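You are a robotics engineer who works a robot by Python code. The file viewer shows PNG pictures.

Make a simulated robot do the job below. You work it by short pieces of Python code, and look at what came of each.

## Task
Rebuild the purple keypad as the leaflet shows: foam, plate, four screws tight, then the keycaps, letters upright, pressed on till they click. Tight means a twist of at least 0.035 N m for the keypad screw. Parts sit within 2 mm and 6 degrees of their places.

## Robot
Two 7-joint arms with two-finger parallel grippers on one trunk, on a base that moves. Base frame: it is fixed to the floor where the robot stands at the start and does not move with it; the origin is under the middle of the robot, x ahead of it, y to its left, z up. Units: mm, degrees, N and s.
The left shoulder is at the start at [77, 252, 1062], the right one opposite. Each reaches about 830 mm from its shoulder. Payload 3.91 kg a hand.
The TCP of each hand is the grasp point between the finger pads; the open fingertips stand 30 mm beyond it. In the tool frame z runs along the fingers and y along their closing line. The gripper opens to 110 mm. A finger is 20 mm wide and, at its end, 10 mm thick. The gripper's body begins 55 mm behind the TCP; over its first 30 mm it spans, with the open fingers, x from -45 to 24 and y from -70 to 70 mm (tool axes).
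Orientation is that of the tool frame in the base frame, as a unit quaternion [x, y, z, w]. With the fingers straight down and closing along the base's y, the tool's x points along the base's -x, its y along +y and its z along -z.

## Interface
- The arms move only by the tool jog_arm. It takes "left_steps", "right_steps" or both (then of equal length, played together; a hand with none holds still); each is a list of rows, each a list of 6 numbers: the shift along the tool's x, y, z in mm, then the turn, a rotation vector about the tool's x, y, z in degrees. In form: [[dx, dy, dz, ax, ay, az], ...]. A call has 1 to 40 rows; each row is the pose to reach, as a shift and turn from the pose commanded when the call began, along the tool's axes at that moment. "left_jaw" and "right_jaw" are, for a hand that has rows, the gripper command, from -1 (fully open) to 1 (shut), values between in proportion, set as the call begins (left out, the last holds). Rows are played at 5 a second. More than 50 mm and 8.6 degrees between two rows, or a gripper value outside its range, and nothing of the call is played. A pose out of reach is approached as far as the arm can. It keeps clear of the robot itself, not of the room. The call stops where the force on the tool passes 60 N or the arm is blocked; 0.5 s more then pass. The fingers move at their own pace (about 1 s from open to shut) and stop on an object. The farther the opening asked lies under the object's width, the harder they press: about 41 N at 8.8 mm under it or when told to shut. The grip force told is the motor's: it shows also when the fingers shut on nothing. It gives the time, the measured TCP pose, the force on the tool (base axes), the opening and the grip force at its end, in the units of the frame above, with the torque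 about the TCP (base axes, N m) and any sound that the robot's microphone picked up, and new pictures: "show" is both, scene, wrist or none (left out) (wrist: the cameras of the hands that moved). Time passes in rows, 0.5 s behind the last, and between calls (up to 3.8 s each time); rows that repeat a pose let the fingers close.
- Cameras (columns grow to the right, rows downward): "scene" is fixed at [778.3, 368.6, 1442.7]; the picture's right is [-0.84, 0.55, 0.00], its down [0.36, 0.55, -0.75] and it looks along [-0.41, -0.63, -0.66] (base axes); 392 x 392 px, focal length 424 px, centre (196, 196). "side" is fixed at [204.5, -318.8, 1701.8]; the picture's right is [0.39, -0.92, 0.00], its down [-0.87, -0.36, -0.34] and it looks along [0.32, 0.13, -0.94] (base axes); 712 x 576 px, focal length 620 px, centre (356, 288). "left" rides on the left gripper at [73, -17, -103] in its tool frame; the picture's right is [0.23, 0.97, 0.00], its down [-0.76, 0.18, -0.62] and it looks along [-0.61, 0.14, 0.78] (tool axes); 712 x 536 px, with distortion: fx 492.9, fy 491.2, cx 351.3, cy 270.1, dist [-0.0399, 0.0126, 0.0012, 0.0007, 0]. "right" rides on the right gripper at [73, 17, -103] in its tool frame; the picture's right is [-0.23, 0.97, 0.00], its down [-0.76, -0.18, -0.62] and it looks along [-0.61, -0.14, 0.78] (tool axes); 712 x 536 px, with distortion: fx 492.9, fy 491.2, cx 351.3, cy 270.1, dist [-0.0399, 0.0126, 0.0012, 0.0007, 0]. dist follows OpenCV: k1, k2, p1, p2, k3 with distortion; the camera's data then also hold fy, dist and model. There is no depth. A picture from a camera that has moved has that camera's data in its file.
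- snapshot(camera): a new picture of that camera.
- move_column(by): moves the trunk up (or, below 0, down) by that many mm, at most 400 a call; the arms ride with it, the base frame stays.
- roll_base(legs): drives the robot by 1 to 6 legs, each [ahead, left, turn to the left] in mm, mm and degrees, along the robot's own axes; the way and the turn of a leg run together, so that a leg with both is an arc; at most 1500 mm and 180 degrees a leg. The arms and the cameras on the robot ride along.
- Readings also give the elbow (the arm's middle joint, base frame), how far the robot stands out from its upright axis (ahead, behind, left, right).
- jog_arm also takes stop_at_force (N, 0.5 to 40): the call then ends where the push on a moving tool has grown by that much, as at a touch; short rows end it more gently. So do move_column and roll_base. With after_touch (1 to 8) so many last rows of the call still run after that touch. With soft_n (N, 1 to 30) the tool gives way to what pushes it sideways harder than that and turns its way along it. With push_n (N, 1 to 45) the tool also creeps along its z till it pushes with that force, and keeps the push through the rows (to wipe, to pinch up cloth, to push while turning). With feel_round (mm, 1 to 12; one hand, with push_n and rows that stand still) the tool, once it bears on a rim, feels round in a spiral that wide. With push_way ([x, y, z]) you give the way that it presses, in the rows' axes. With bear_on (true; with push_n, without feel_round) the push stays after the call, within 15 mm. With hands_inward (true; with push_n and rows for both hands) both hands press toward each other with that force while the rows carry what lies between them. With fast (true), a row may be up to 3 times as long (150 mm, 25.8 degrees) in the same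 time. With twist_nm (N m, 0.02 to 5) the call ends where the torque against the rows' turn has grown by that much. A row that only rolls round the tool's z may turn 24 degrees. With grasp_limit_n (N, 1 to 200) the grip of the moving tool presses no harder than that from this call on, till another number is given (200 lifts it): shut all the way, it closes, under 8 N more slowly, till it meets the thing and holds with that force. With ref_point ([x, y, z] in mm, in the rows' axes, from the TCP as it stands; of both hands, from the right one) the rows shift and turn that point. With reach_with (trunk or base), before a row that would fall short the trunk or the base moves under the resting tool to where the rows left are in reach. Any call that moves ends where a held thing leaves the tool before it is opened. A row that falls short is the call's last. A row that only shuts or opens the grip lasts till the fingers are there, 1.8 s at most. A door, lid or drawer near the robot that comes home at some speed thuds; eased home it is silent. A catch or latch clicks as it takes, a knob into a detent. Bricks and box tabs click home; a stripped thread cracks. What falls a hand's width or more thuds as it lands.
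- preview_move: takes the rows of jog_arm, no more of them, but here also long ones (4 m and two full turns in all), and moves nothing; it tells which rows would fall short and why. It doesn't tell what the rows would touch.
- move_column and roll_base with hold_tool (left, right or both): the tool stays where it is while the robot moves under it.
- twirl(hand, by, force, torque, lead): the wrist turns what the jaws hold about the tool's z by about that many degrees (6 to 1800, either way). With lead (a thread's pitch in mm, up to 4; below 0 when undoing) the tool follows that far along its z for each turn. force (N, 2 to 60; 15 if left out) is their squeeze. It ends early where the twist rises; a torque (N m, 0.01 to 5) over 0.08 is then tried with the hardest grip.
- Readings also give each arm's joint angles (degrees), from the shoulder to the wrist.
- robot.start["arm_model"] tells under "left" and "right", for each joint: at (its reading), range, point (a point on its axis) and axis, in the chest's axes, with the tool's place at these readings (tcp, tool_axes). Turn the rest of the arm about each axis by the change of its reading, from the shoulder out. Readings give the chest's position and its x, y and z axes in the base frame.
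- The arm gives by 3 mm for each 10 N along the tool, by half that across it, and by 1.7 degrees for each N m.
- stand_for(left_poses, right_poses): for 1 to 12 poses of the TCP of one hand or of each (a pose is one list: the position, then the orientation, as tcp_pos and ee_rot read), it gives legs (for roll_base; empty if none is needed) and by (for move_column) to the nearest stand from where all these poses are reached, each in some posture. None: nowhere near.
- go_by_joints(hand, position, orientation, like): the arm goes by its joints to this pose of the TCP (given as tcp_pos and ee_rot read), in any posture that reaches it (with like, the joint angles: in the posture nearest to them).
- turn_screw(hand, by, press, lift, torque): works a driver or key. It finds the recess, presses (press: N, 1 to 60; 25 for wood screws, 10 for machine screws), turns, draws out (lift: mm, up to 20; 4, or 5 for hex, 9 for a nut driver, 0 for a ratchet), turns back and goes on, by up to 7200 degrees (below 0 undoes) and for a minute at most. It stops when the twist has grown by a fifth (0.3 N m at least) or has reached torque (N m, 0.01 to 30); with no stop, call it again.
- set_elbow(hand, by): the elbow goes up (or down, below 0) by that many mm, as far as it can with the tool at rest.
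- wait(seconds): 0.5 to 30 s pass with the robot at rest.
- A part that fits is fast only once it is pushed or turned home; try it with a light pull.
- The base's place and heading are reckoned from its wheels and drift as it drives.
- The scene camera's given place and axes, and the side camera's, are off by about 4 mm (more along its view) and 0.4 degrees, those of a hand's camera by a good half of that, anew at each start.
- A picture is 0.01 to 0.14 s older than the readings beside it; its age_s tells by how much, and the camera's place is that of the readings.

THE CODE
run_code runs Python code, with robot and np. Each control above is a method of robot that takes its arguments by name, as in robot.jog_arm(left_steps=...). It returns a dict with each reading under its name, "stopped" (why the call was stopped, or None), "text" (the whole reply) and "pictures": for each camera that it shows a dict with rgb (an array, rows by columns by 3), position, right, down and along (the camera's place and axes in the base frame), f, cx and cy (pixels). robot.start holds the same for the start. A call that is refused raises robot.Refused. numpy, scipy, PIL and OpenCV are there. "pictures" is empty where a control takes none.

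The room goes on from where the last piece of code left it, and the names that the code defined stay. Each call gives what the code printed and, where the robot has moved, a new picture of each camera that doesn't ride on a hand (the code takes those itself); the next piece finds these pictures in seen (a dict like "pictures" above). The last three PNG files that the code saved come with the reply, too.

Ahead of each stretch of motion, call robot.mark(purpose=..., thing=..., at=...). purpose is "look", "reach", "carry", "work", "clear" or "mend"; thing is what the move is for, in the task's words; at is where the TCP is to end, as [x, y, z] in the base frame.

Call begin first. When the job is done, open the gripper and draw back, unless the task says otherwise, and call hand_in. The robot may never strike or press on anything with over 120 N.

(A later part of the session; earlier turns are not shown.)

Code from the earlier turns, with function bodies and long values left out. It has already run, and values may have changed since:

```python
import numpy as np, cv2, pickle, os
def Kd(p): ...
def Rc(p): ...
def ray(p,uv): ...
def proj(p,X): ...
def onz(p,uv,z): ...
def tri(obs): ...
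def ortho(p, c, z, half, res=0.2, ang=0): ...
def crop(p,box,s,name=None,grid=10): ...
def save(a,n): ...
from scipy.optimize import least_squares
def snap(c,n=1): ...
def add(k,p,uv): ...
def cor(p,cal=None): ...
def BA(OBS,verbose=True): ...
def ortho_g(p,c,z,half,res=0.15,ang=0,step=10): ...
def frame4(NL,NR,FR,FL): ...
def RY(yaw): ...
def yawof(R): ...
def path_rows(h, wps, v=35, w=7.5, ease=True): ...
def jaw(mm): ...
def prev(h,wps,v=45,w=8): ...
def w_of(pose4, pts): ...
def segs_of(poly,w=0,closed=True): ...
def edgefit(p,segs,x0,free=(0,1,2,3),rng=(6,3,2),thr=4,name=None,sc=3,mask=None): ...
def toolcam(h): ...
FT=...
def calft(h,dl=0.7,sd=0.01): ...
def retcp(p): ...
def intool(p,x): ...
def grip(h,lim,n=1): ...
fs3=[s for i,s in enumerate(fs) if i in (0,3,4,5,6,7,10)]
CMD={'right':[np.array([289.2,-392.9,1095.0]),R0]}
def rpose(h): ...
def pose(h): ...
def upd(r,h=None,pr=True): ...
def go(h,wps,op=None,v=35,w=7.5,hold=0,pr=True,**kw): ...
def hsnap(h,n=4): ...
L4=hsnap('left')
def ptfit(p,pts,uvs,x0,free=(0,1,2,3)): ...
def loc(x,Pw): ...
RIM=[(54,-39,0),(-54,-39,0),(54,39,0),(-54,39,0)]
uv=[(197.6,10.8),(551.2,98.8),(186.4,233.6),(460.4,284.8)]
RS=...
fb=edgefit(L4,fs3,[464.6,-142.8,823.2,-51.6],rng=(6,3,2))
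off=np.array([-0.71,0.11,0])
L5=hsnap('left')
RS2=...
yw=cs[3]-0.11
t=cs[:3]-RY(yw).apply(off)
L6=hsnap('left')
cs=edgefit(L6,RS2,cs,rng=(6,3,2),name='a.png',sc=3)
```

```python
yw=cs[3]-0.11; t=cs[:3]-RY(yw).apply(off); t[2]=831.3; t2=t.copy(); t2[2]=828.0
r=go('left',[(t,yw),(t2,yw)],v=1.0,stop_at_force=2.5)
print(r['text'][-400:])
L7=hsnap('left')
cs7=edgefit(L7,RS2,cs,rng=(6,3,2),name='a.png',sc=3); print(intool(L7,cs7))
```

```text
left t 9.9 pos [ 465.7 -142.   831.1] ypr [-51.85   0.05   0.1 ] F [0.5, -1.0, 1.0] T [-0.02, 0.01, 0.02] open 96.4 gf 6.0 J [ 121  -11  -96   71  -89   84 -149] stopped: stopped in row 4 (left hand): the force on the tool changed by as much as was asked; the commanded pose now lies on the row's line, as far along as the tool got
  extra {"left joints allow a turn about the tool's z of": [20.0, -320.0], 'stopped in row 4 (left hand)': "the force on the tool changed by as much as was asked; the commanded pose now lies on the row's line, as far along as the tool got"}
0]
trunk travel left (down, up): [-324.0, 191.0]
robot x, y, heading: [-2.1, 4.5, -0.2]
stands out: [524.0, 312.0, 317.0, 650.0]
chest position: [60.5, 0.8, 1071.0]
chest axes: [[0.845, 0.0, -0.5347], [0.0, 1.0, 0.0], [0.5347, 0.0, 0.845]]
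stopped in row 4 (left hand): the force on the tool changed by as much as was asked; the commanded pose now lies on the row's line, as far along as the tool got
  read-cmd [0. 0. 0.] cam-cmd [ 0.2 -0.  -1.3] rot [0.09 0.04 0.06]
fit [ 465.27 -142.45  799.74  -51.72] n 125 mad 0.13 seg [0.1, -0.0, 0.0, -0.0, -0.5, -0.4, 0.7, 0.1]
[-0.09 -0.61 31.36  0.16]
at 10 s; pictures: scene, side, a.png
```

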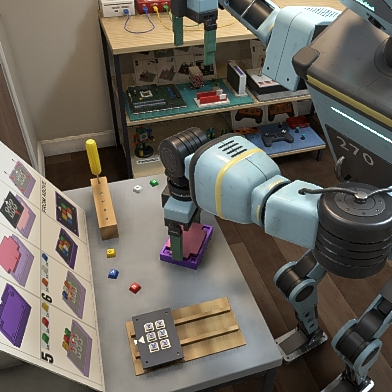

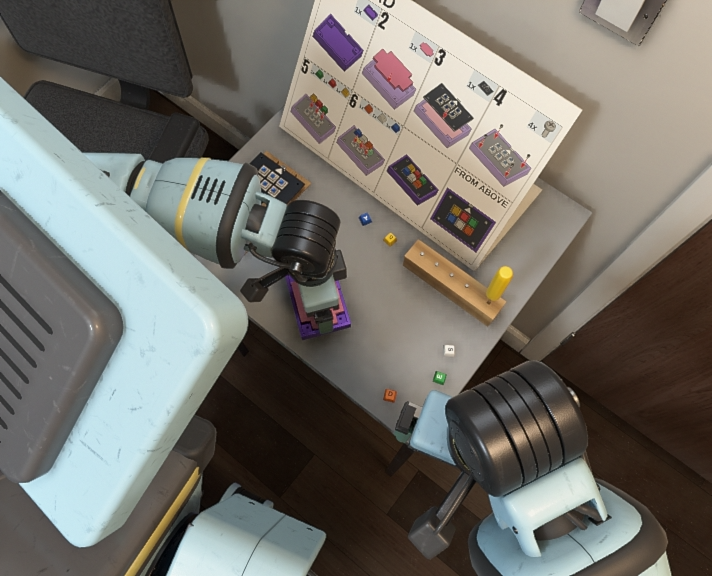

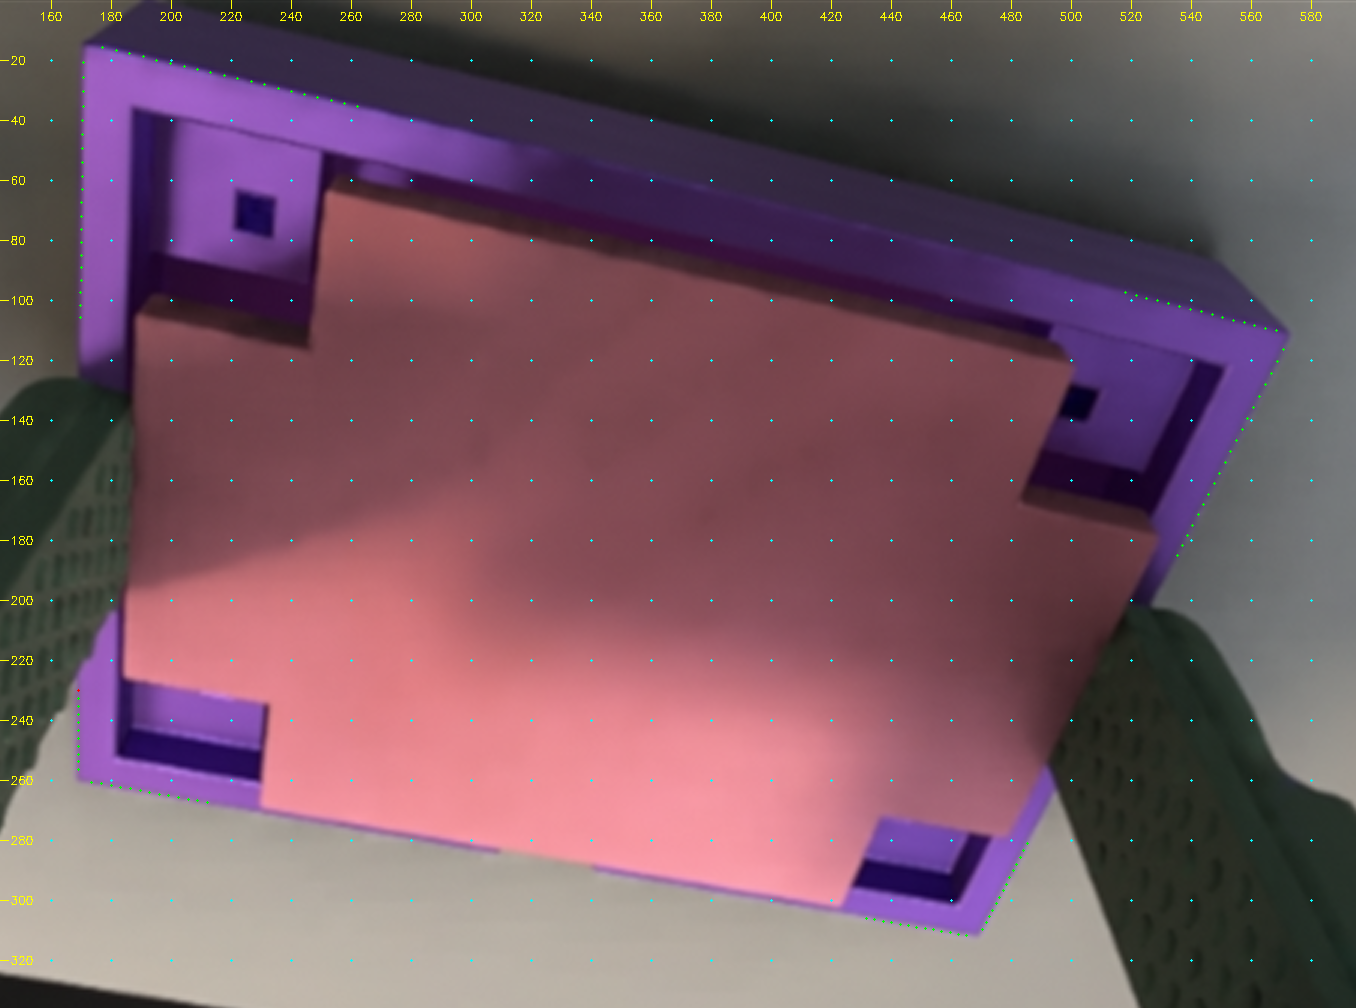

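```python
print(loc(cs7,onz(cor(L7),[(187.3,35.3),(551.7,122),(181.3,252.3),(462.7,301)],cs7[2])).round(2))
fuv=np.array([(326,189),(137,315),(123,678),(260,806),(841,907),(1006,837),(1157,536),(1074,368)])/3+[143,0]
FP=[(33.5,-33.5,0),(48.5,-19.5,0),(48.5,19.5,0),(33.5,33.5,0),(-33.5,33.5,0),(-48.5,19.5,0),(-48.5,-19.5,0),(-33.5,-33.5,0)]
fb=ptfit(L7,FP,fuv,cs7); print(intool(L7,fb),loc(cs7,fb[:3]))
ptfit(L7,FP,fuv,np.r_[cs7,0,0],range(6))
g=(255*(L7['rgb']/255.)**0.55).astype(np.uint8)
save(np.vstack([np.hstack([crop(g,(170,20,280,130),6),crop(g,(465,95,575,205),6)]),np.hstack([crop(g,(160,190,270,290),6),crop(g,(400,230,510,330),6)])]),'a.png')
for t_ in (4,5): print(t_,proj(cor(L7),w_of(fb,[[33.5,-33.5,-t_],[48.5,-19.5,-t_],[-48.5,-19.5,-t_]])).round(1).tolist())
```

```text
[[ 49.86 -34.93   0.  ]
 [-49.64 -34.81   0.  ]
 [ 49.91  34.82   0.  ]
 [-49.68  34.17   0.  ]]
ptfit [ 466.18 -142.62  804.22  -51.72] [-0.8  1.  -0.3 -0.3  0.8 -0.8  0.1 -0.6 -0.3 -0.2  0.1  0.7  0.8  0.4 -0.1 -0.3]
[-0.79 -0.   26.88  0.16] [-0.60866167  0.69674976  4.47555405]
ptfit [ 466.24 -142.54  804.25  -51.93    0.38   -0.61] [ 0.   0.8 -0.  -0.4  0.3 -0.1 -0.3  0.2 -0.5 -0.2 -0.2  0.3  0.5 -0.   0.  -0.6]
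4 [[253.4, 59.5], [192.3, 99.4], [525.6, 172.6]]
5 [[254.0, 58.5], [193.2, 98.1], [524.7, 171.1]]
at 10 s; pictures: a.png
```

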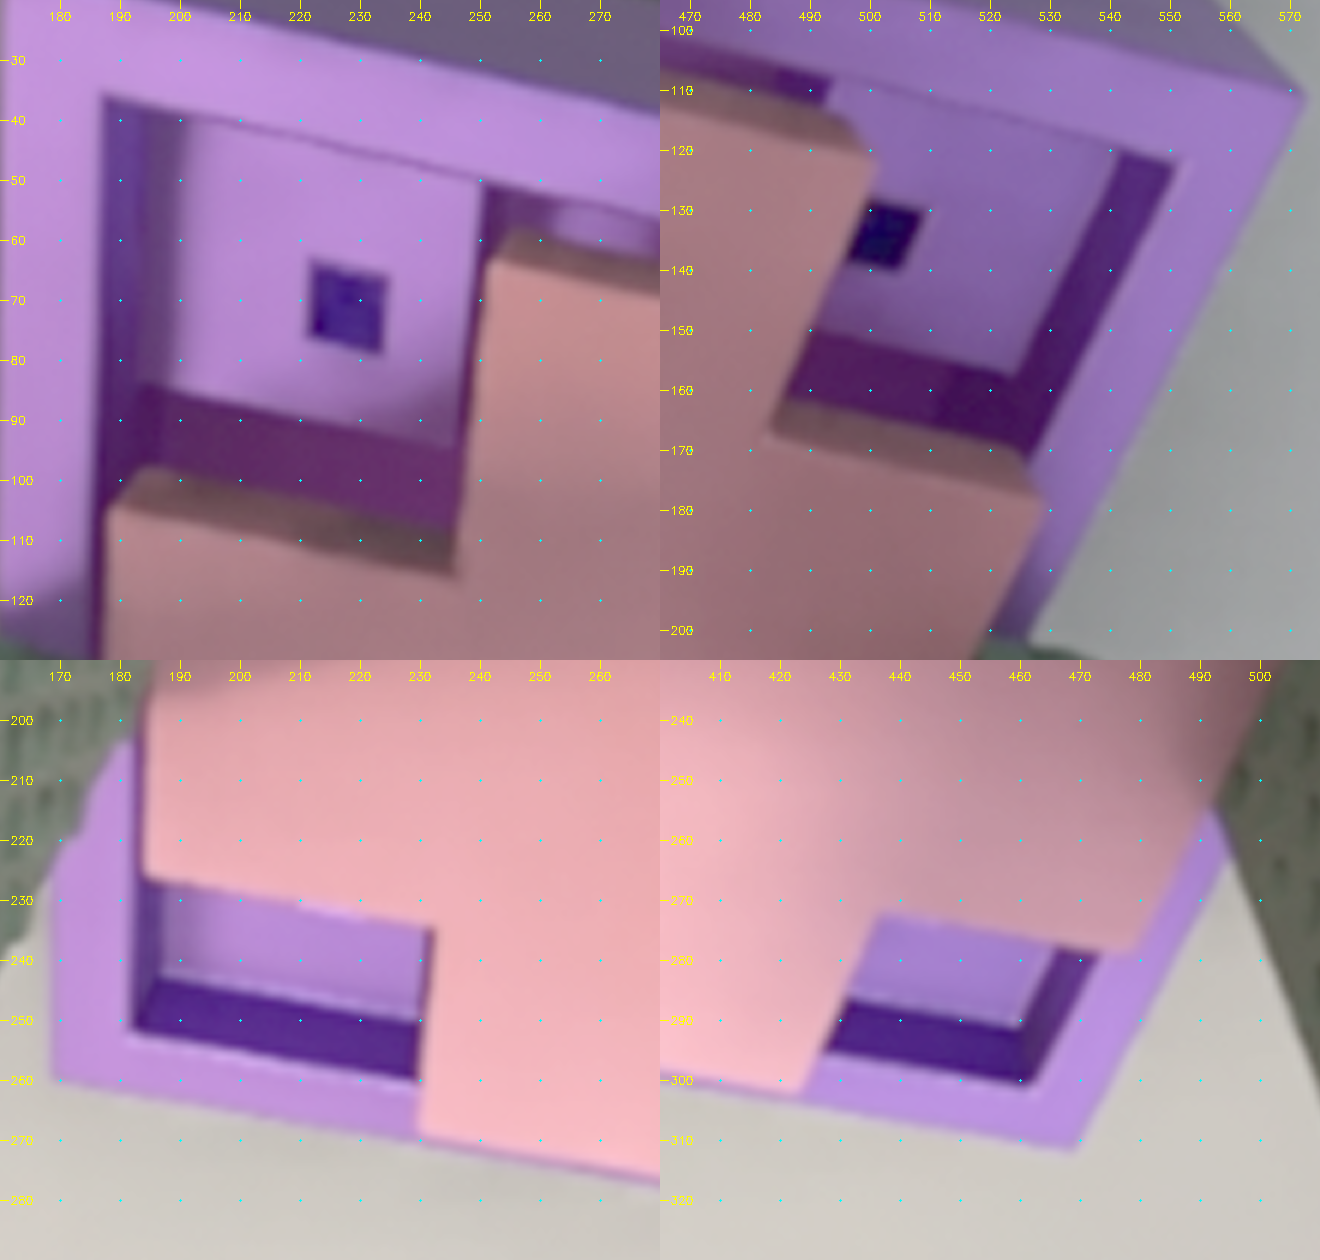

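```python
p,R=pose('left'); t=p+w_of(cs7,[0.6,-0.7,0])-cs7[:3]
r=go('left',[(t,R),(t-[0,0,2.5],R)],v=0.8,stop_at_force=3)
L8=hsnap('left')
cs8=edgefit(L8,RS2,cs7,rng=(6,3,2),name='a.png',sc=3); print(intool(L8,cs8))
```

```text
left t 11.7 pos [ 464.1 -141.6  832.5] ypr [-51.85   0.05   0.1 ] F [0.1, -0.3, 0.2] T [-0.04, 0.03, 0.03] open 96.4 gf 6.5 J [ 121  -11  -96   72  -89   84 -149] stopped: stopped in row 6 (left hand): the force on the tool changed by as much as was asked; the commanded pose now lies on the row's line, as far along as the tool got
  extra {"left joints allow a turn about the tool's z of": [20.0, -320.0], 'stopped in row 6 (left hand)': "the force on the tool changed by as much as was asked; the commanded pose now lies on the row's line, as far along as the tool got"}
  read-cmd [0. 0. 0.] cam-cmd [-0.3 -0.1 -2. ] rot [ 0.06 -0.07  0.03]
fit [ 465.24 -142.37  801.15  -51.73] n 126 mad 0.15 seg [0.2, 0.0, 0.0, 0.0, -0.4, -0.3, 1.1, 0.0]
[-1.31  0.42 31.35  0.15]
at 12 s; pictures: scene, side, a.png
```

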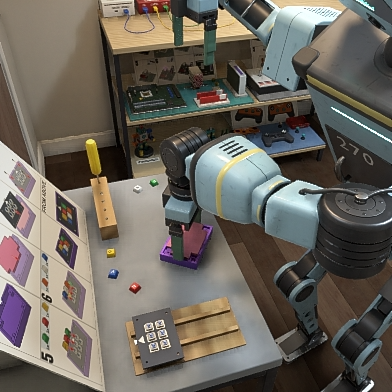

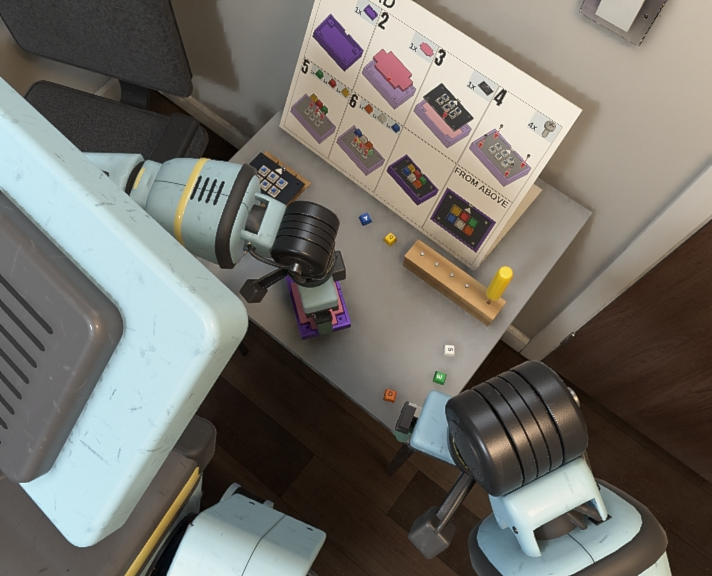

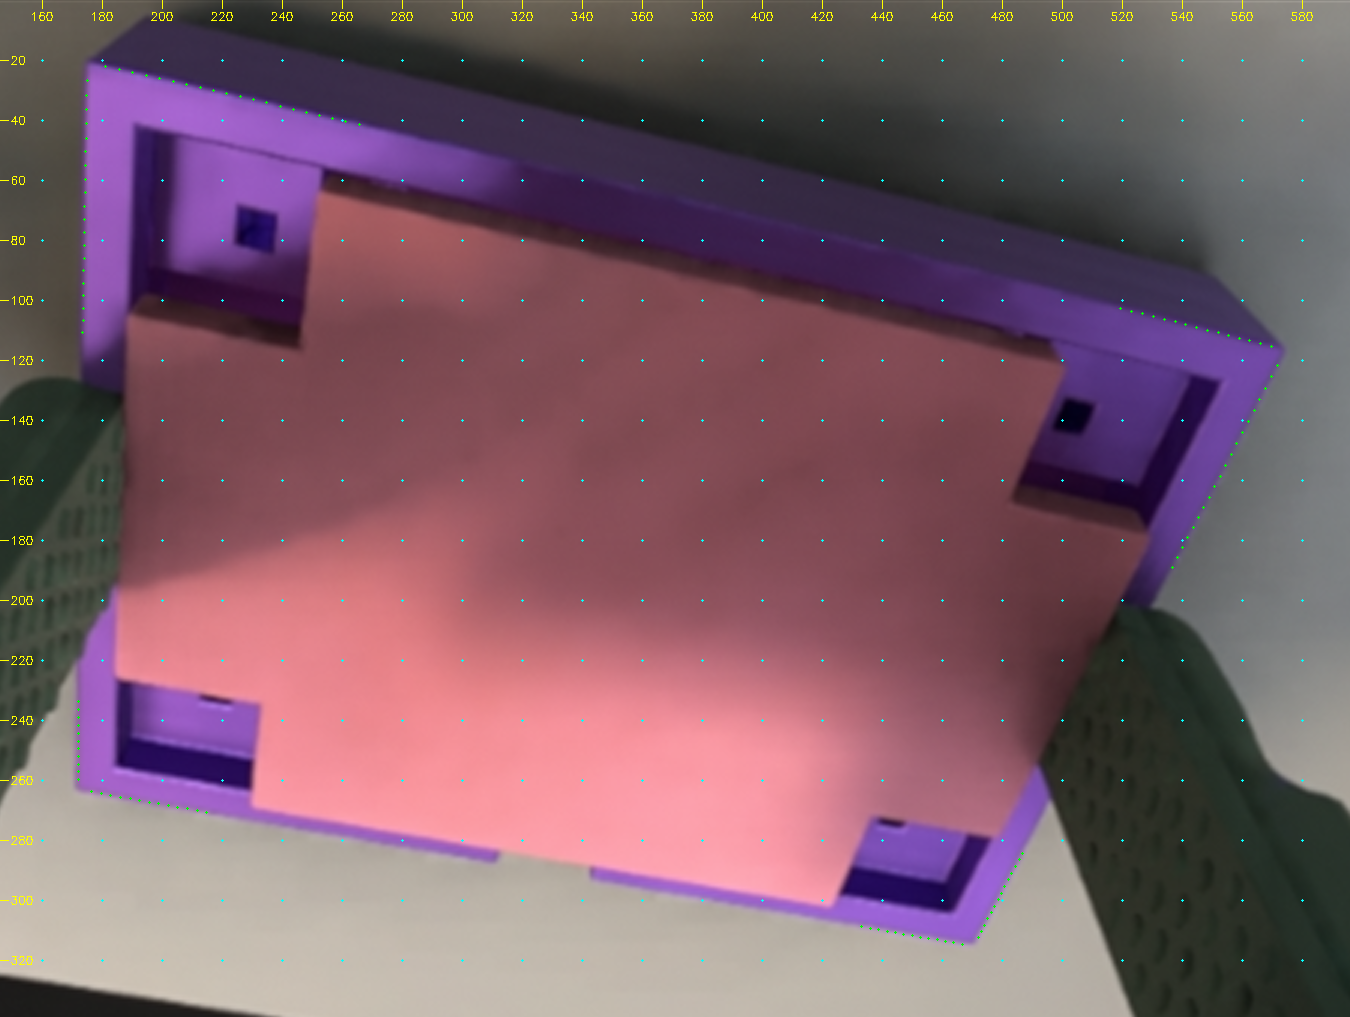

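```python
CMD['left'][0][2]=830.7
robot.mark(purpose='clear',thing='foam',at=[464.5,-141.7,831])
def release(h,mm): return upd(robot.jog_arm(**{h+'_steps':[[0]*6],h+'_jaw':jaw(mm)}),h)
r=release('left',104)
L9=hsnap('left'); crop(L9,(100,0,660,420),2.5,'a.png',20)
```

```text
left t 12.2 pos [ 464.4 -140.7  831. ] ypr [-51.85   0.     0.  ] F [-0.1, -0.1, 0.1] T [-0.06, 0.01, -0.01] open 103.5 gf 0.0 J [ 121  -11  -96   72  -89   84 -149] stopped: None
  extra {'left_mean force': [0.25, 0.41, 0.27], 'right_mean force': [-0.07, 0.16, -0.07], "left joints allow a turn about the tool's z of": [20.0, -320.0]}
  read-cmd [0.3 0.9 0.3] cam-cmd [1.3 1.  0.6] rot [ 0.05 -0.08  0.06]
at 12 s; pictures: scene, side, a.png
```

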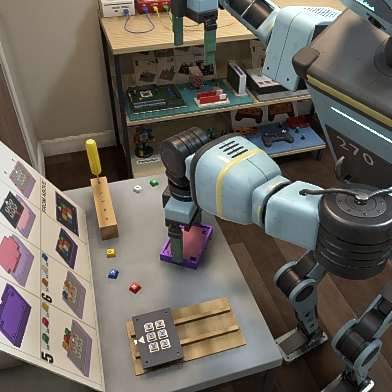

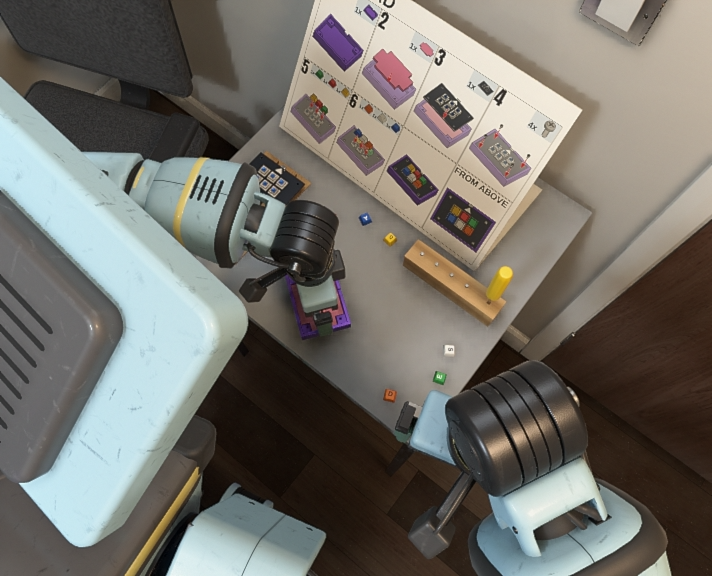

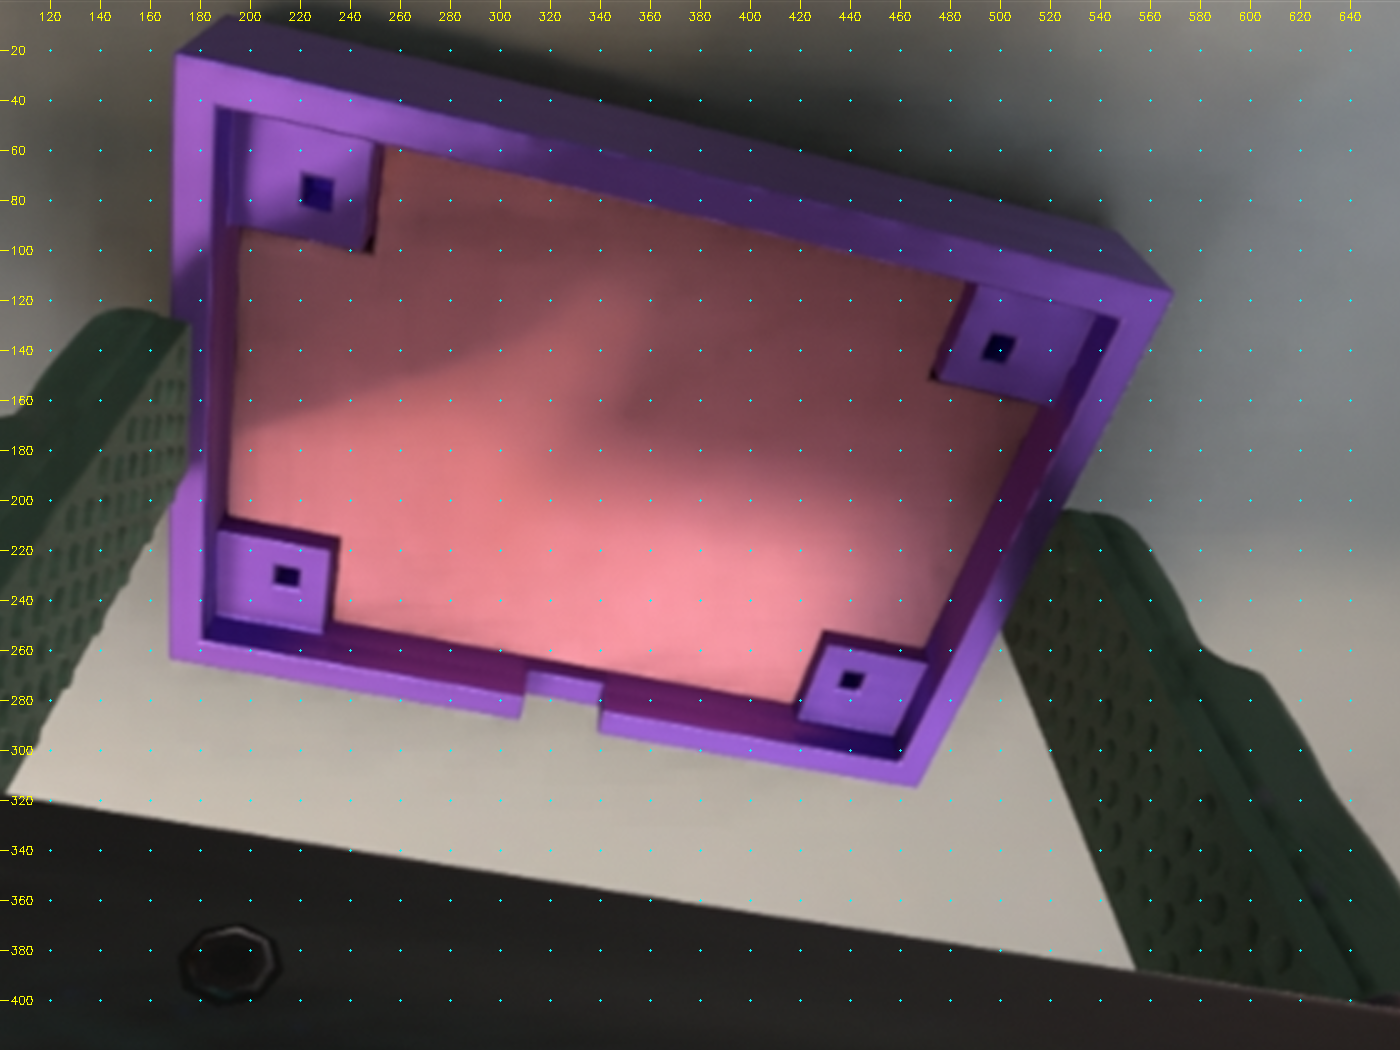

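```python
cs9=edgefit(L9,RS2,cs8-[0,0,1.8,0],rng=(8,3,2))
huv=np.array([(317,192),(998,348),(287,576),(851,680)])/2.5+[100,0]
for d in (4,5,6): print(d,loc(cs9,onz(cor(L9),huv,cs9[2]-d)).round(2).tolist())
robot.mark(purpose='reach',thing='plate',at=[623,13.5,828])
p,R=pose('left')
r=go('left',[(p+[0,0,22],R),((490,-118,868),-46),((610,0,868),-19),((623,13.5,850),-16.1)],op=62,v=35)
L10=hsnap('left'); crop(L10,(100,0,660,420),2.5,'a.png',20)
```

```text
fit [ 464.49 -143.49  799.4   -51.78] n 126 mad 0.15 seg [0.1, 0.0, 0.0, 0.0, -0.4, -0.5, 0.7, 0.1]
4 [[39.79, -26.93, -4.0], [-39.23, -26.92, -4.0], [39.83, 24.63, -4.0], [-39.18, 24.42, -4.0]]
5 [[39.97, -26.58, -5.0], [-39.64, -26.57, -5.0], [40.0, 25.36, -5.0], [-39.58, 25.15, -5.0]]
6 [[40.14, -26.23, -6.0], [-40.04, -26.22, -6.0], [40.18, 26.09, -6.0], [-39.99, 25.88, -6.0]]
left t 14.6 pos [622.9  15.7 848.6] ypr [-15.87  -0.06  -0.45] F [0.8, -0.1, 0.1] T [-0.02, -0.02, 0.0] open 71.4 gf 0.0 J [ 122    3  -94   55  -88   86 -144] stopped: None
  extra {"left joints allow a turn about the tool's z of": [20.0, -320.0]}
  read-cmd [-0.1  2.2 -1.4] cam-cmd [ 0.2  1.7 -1.7] rot [-0.31  0.08  0.34]
at 15 s; pictures: scene, side, a.png
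```

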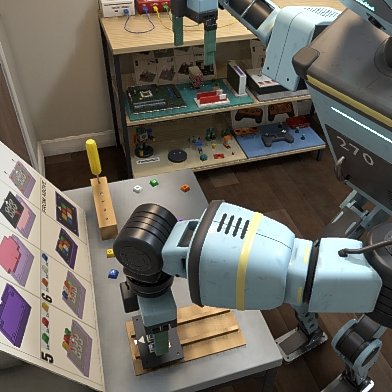

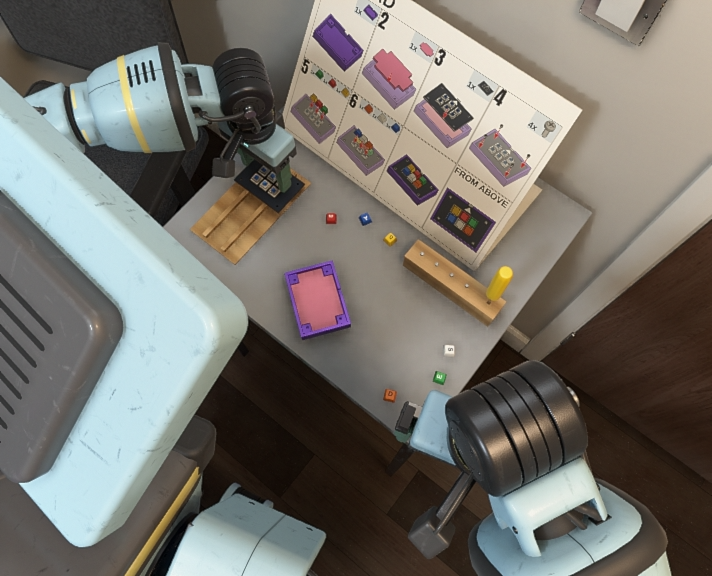

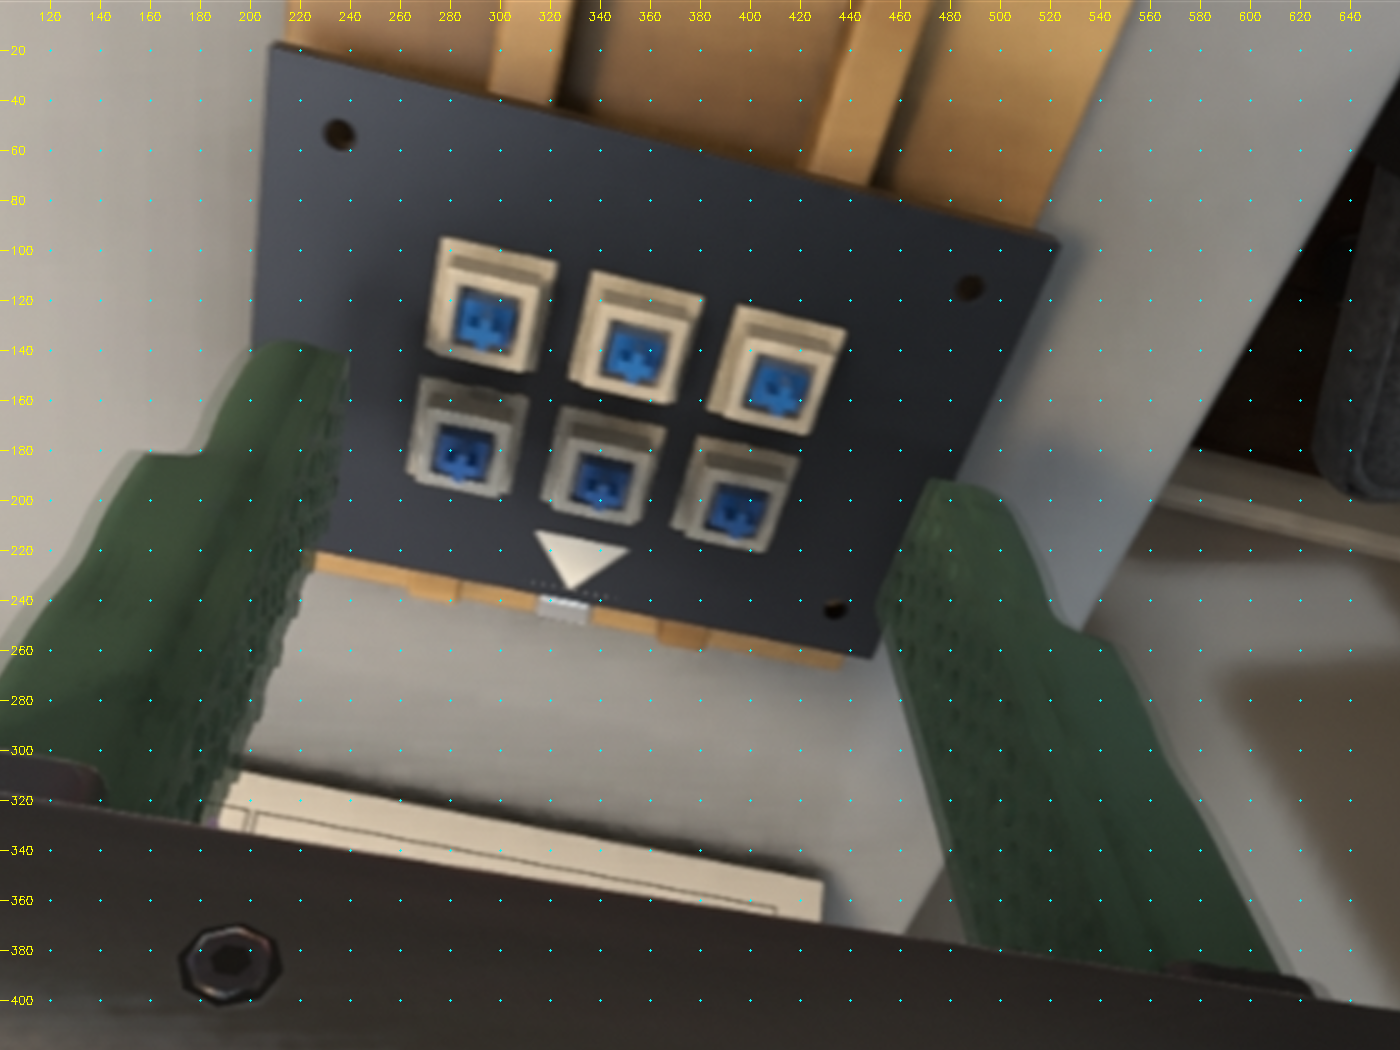

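```python
L11=hsnap('left',6)
HO=[(40,-26,0),(-40,-26,0),(-40,26,0)]
pl10=ptfit(L10,HO,np.array([(339.5,135),(969.5,288),(834.5,610)])/2.5+[100,0],[623,13,796,-16])
PS=[((49,-34,0),(49,-2,0)),((-49,-34,0),(-49,-4,0)),((-49,34,0),(-8,34,0)),((38,34,0),(8,34,0))]
a=edgefit(L10,PS,pl10,rng=(3,2)); pl=edgefit(L11,PS,pl10,rng=(8,3,2))
print(loc(pl10,onz(cor(L10),np.array([(270,47),(1061,244),(873,659)])/2.5+[100,0],pl10[2])).round(2))
crop(L11,(190,0,550,280),4,'a.png',20)
crop(L11,(255,85,385,215),10,'b.png',10)
```

```text
read-cmd [-0.1  2.2 -1.4] cam-cmd [ 0.2  1.7 -1.7] rot [-0.31  0.08  0.34]
ptfit [622.26  11.91 797.77 -16.41] [-0.   0.   0.1  0.  -0.1 -0.1]
fit [622.14  12.   797.65 -16.41] n 110 mad 0.1 seg [0.0, -0.0, 0.0, -0.0]
fit [622.18  12.21 797.71 -16.39] n 110 mad 0.01 seg [-0.0, 0.0, 0.0, -0.0]
[[ 48.7  -33.92   0.  ]
 [-48.84 -34.07   0.  ]
 [-49.1   33.59   0.  ]]
at 15 s; pictures: a.png, b.png
```

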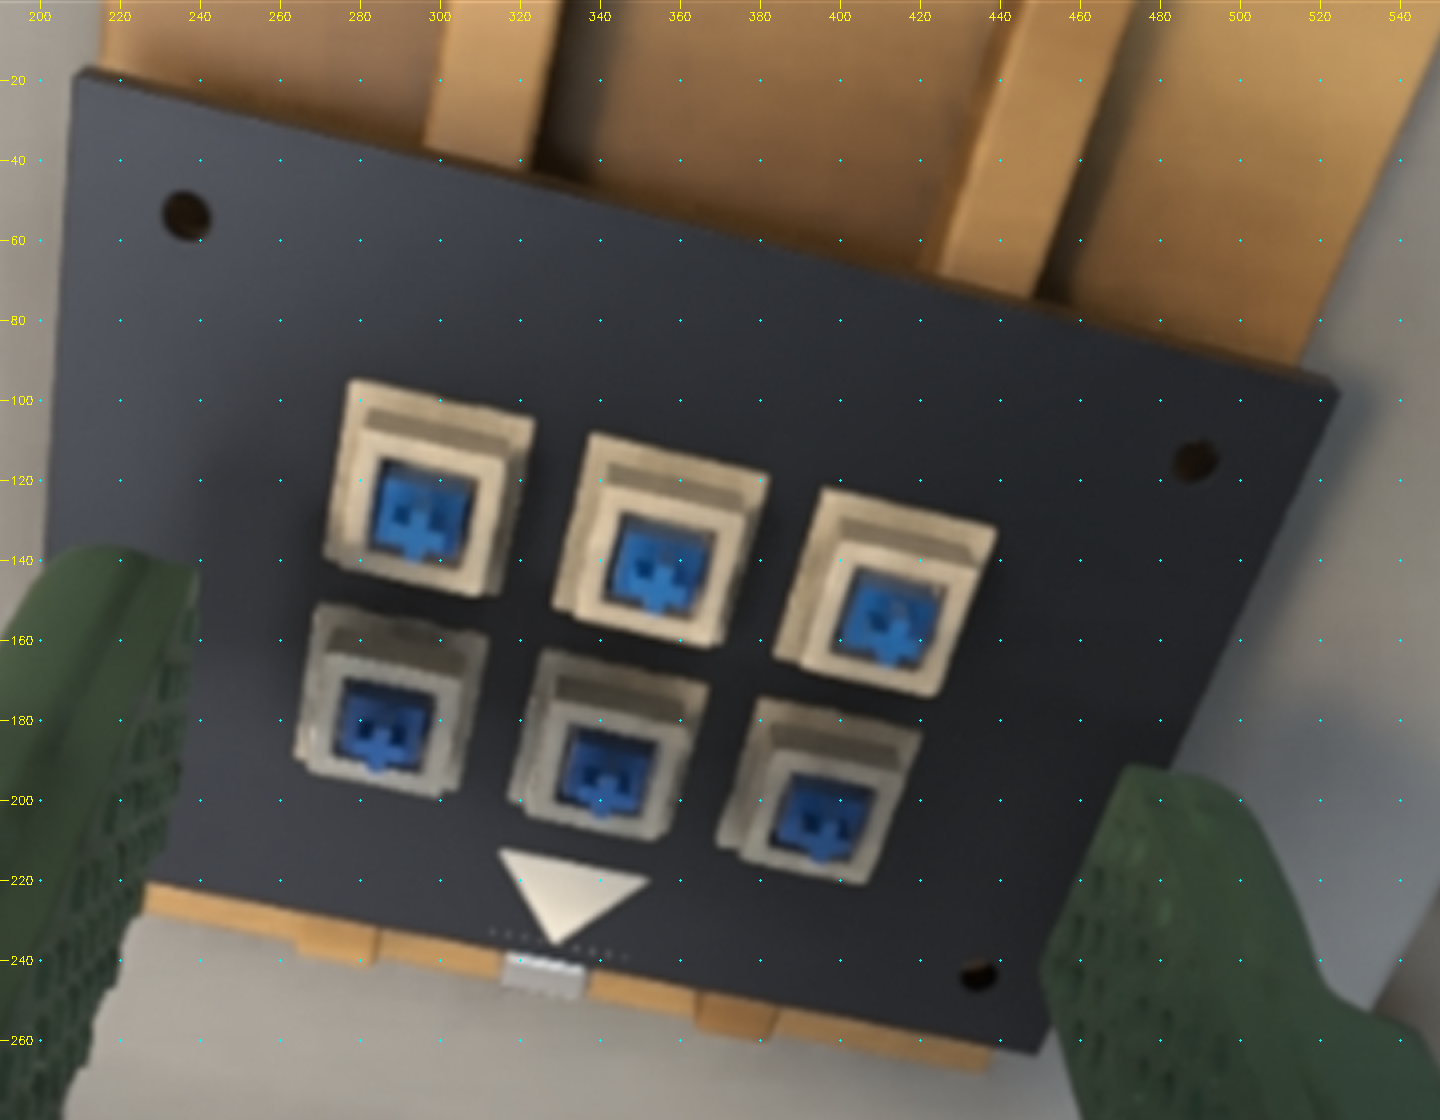

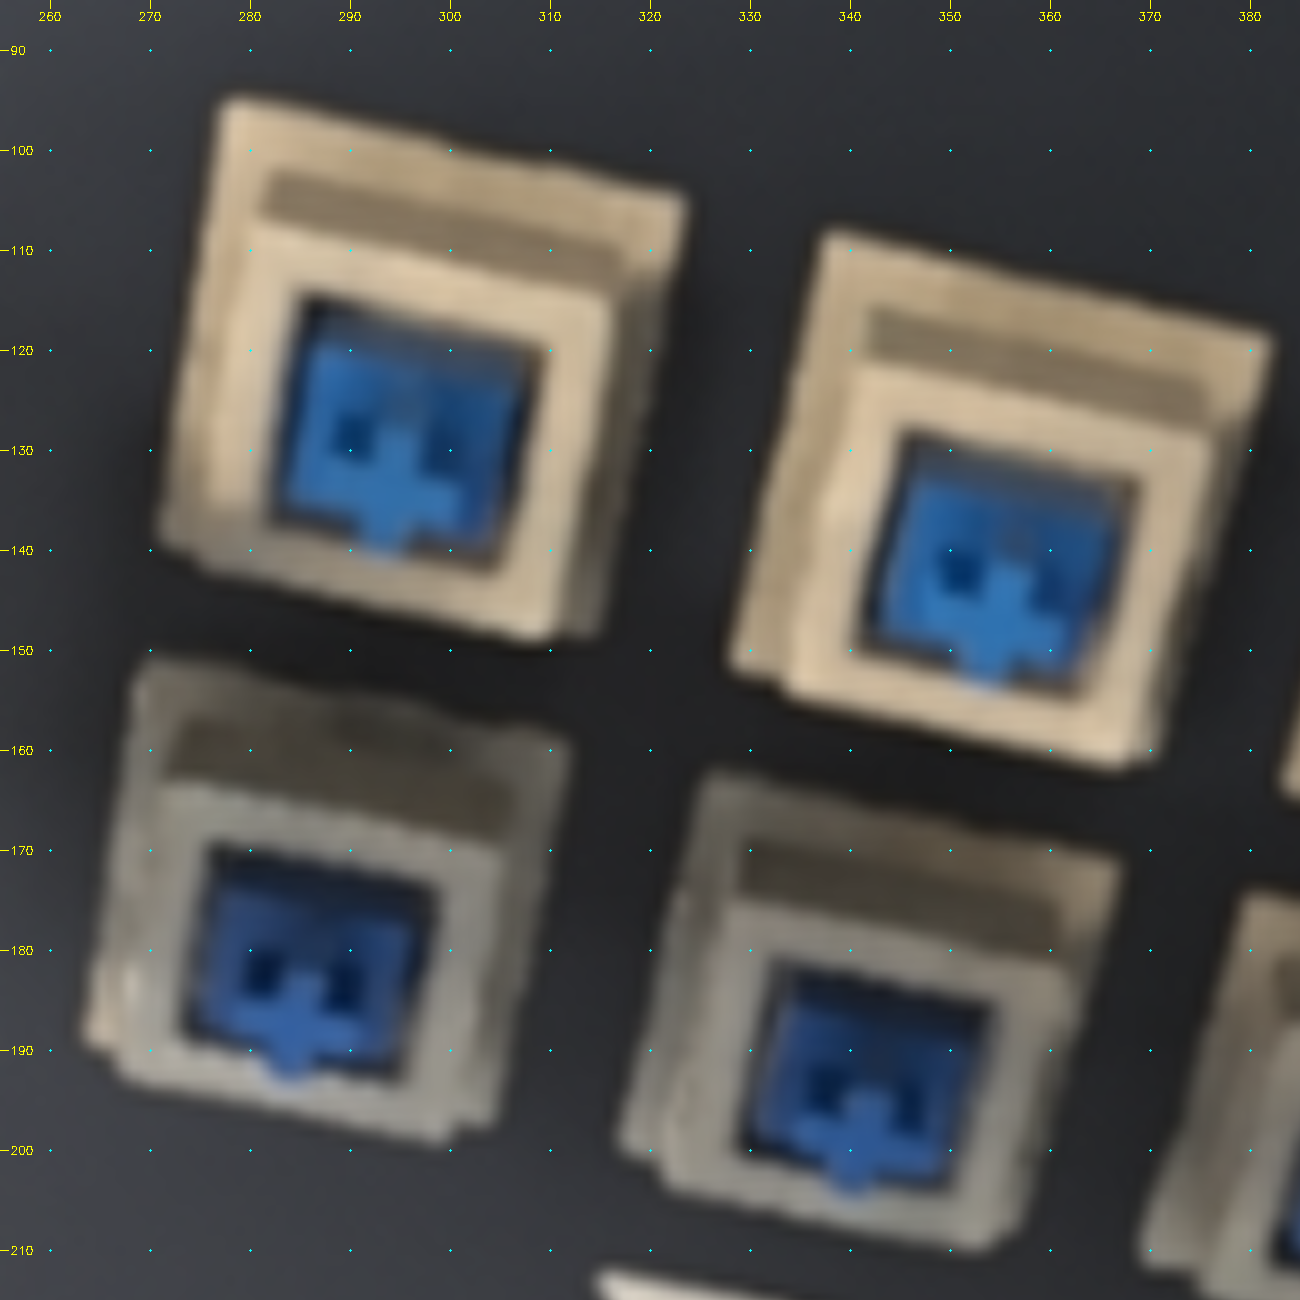

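```python
for hh in (4,5,6,7): print(hh,loc(pl,onz(cor(L11),[(280.5,106.5),(316.5,115),(310,149.5),(274.5,142)],pl[2]+hh)).round(2)[:,:2].tolist())
for hh in (8,9,10,11): print(hh,loc(pl,onz(cor(L11),[(294,134.3),(354.5,147.5),(284.5,187.5),(341,199.5)],pl[2]+hh)).round(2)[:,:2].tolist())
for hh in (0,1): print(hh,loc(pl,onz(cor(L11),[(277.3,94.3),(324,104.5),(270.5,139.5),(315,149)],pl[2]+hh)).round(2)[:,:2].tolist())
r=go('left',[((pl[0],pl[1]+0.7,pl[2]+32.2),pl[3])],op=60,v=12,hold=1,grasp_limit_n=200)
L12=hsnap('left'); 
PS2=[((49,-34,0),(49,-16,0)),((-49,-34,0),(-49,-16,0)),((-20,34,0),(-8,34,0)),((26,34,0),(8,34,0))]
pl12=edgefit(L12,PS2,pl,rng=(10,3,2),name='a.png'); print(intool(L12,pl12))
```

```text
4 [[24.69, -14.63], [13.41, -14.53], [13.24, -2.7], [24.83, -2.62]]
5 [[24.63, -15.02], [13.43, -14.92], [13.26, -3.17], [24.77, -3.09]]
6 [[24.58, -15.4], [13.44, -15.31], [13.28, -3.63], [24.71, -3.56]]
7 [[24.52, -15.79], [13.46, -15.7], [13.29, -4.1], [24.65, -4.02]]
8 [[19.07, -8.42], [-0.18, -8.5], [19.07, 10.79], [-0.23, 10.91]]
9 [[19.05, -8.86], [-0.07, -8.94], [19.04, 10.22], [-0.12, 10.33]]
10 [[19.03, -9.3], [0.04, -9.38], [19.02, 9.65], [-0.01, 9.76]]
11 [[19.0, -9.74], [0.15, -9.82], [19.0, 9.07], [0.1, 9.18]]
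0 [[26.48, -16.69], [11.7, -16.87], [26.48, -1.31], [11.58, -1.39]]
1 [[26.41, -17.06], [11.73, -17.24], [26.41, -1.78], [11.61, -1.85]]
left t 15.9 pos [620.6  12.1 829.3] ypr [-16.32  -0.05  -0.34] F [0.0, 0.0, -1.4] T [0.0, -0.02, -0.01] open 60.2 gf 0.0 J [ 120    3  -95   55  -88   85 -144] stopped: None
  extra {"left joints allow a turn about the tool's z of": [20.0, -320.0]}
  read-cmd [-1.6 -0.8 -0.6] cam-cmd [-0.6  1.4 -0.2] rot [-0.23  0.03  0.18]
fit [623.03  13.76 796.   -16.22] n 55 mad 0.02 seg [-0.0, 0.0, -0.0, -0.0]
[-0.58  1.06 33.92  0.18]
at 16 s; pictures: scene, side, a.png
```

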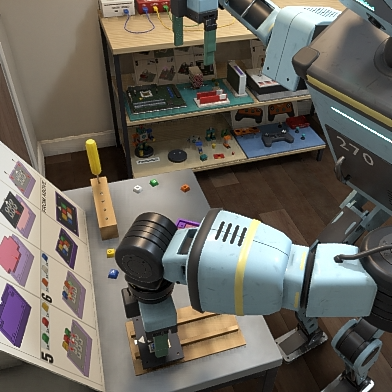

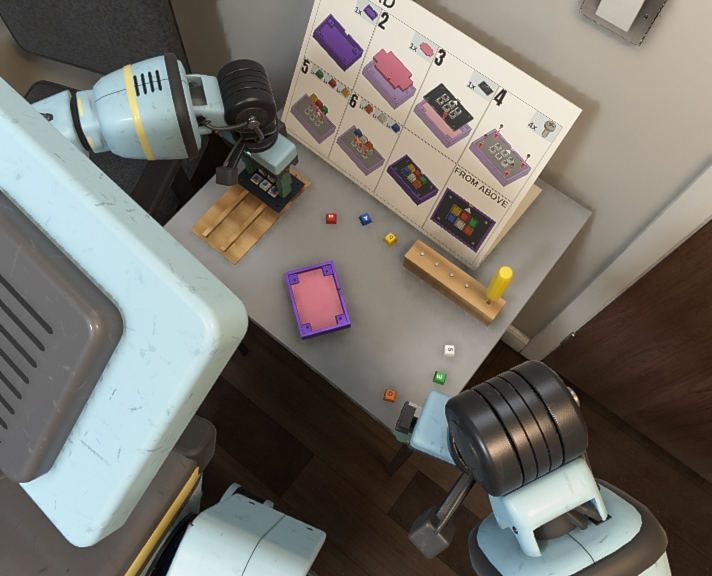

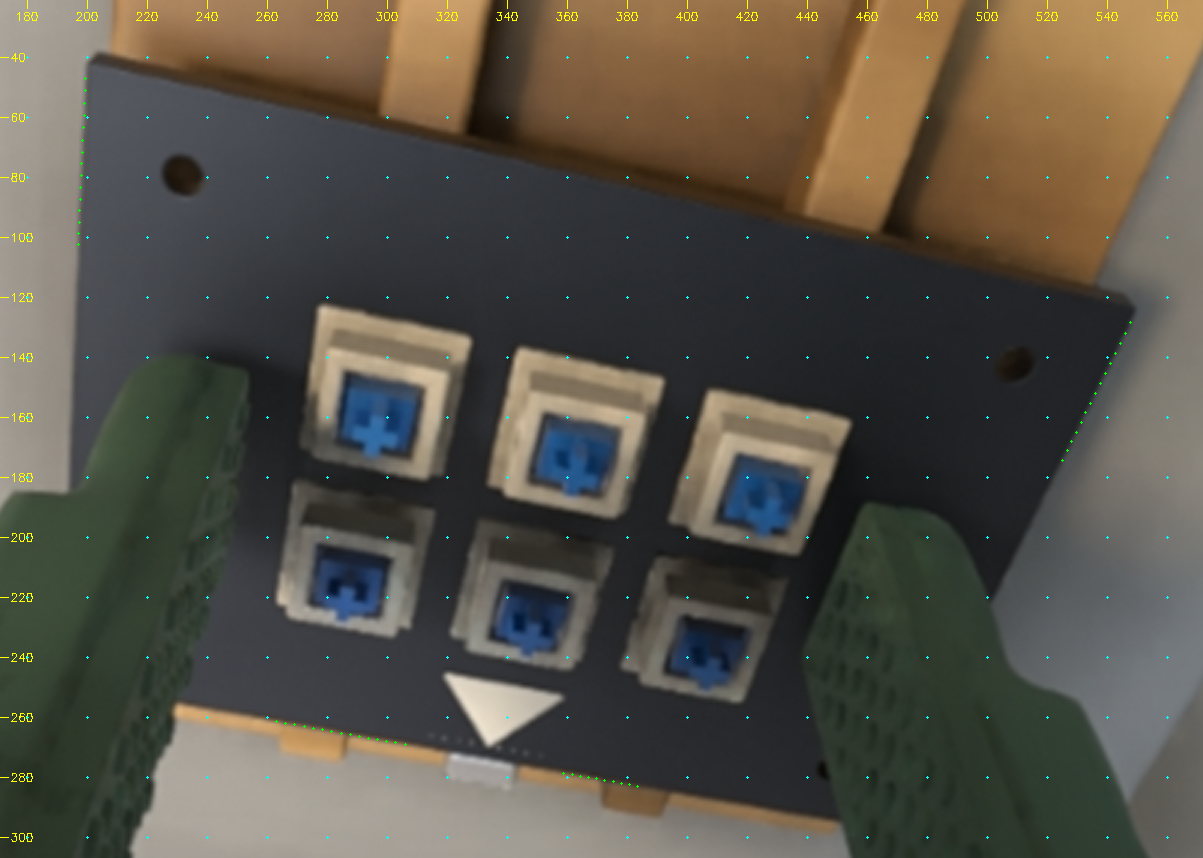

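```python
FT['left']+=[(60.2,1,-1,(254,144.7)),(60.2,1,1,(458.3,188.3)),(60.2,-1,1,(439,239.3))]
c=calft('left',0.7,2)
p,R=pose('left')
r=go('left',[((pl12[0],pl12[1],p[2]-1.2),pl12[3])],op=0,hold=5,grasp_limit_n=15)
L13=hsnap('left')
pl13=edgefit(L13,PS2,pl12,rng=(10,3,2),name='a.png'); print(intool(L13,pl13))
```

```text
left [-0.15 -1.09  1.87  0.13  0.01 -0.1   9.66  0.68] [-0.   0.5  0.8 -1.3  0.4  0.9 -0.1 -0.2 -0.4 -0.5  2.2 -0.1 -3.   0.7 -0.  -0.2  0.4  0.5  0.  -0.4 -0. ]
left t 17.1 pos [622.6  13.8 829.7] ypr [-15.98   0.02   0.11] F [-0.7, 0.0, 1.2] T [-0.05, 0.05, -0.01] open 49.4 gf 12.4 J [ 120    3  -95   55  -89   85 -144] stopped: None
  extra {'left_mean force': [-0.1, -0.09, 0.13], 'right_mean force': [-0.11, 0.35, 0.07], "left joints allow a turn about the tool's z of": [20.0, -320.0]}
  read-cmd [-0.4  0.   1. ] cam-cmd [ 0.1  0.8 -1.1] rot [ 0.11 -0.16  0.34]
fit [622.94  13.92 796.32 -16.39] n 55 mad 0.01 seg [-0.0, 0.0, 0.0, -0.0]
[ 0.13  0.13 32.39 -0.18]
at 17 s; pictures: scene, side, a.png
```

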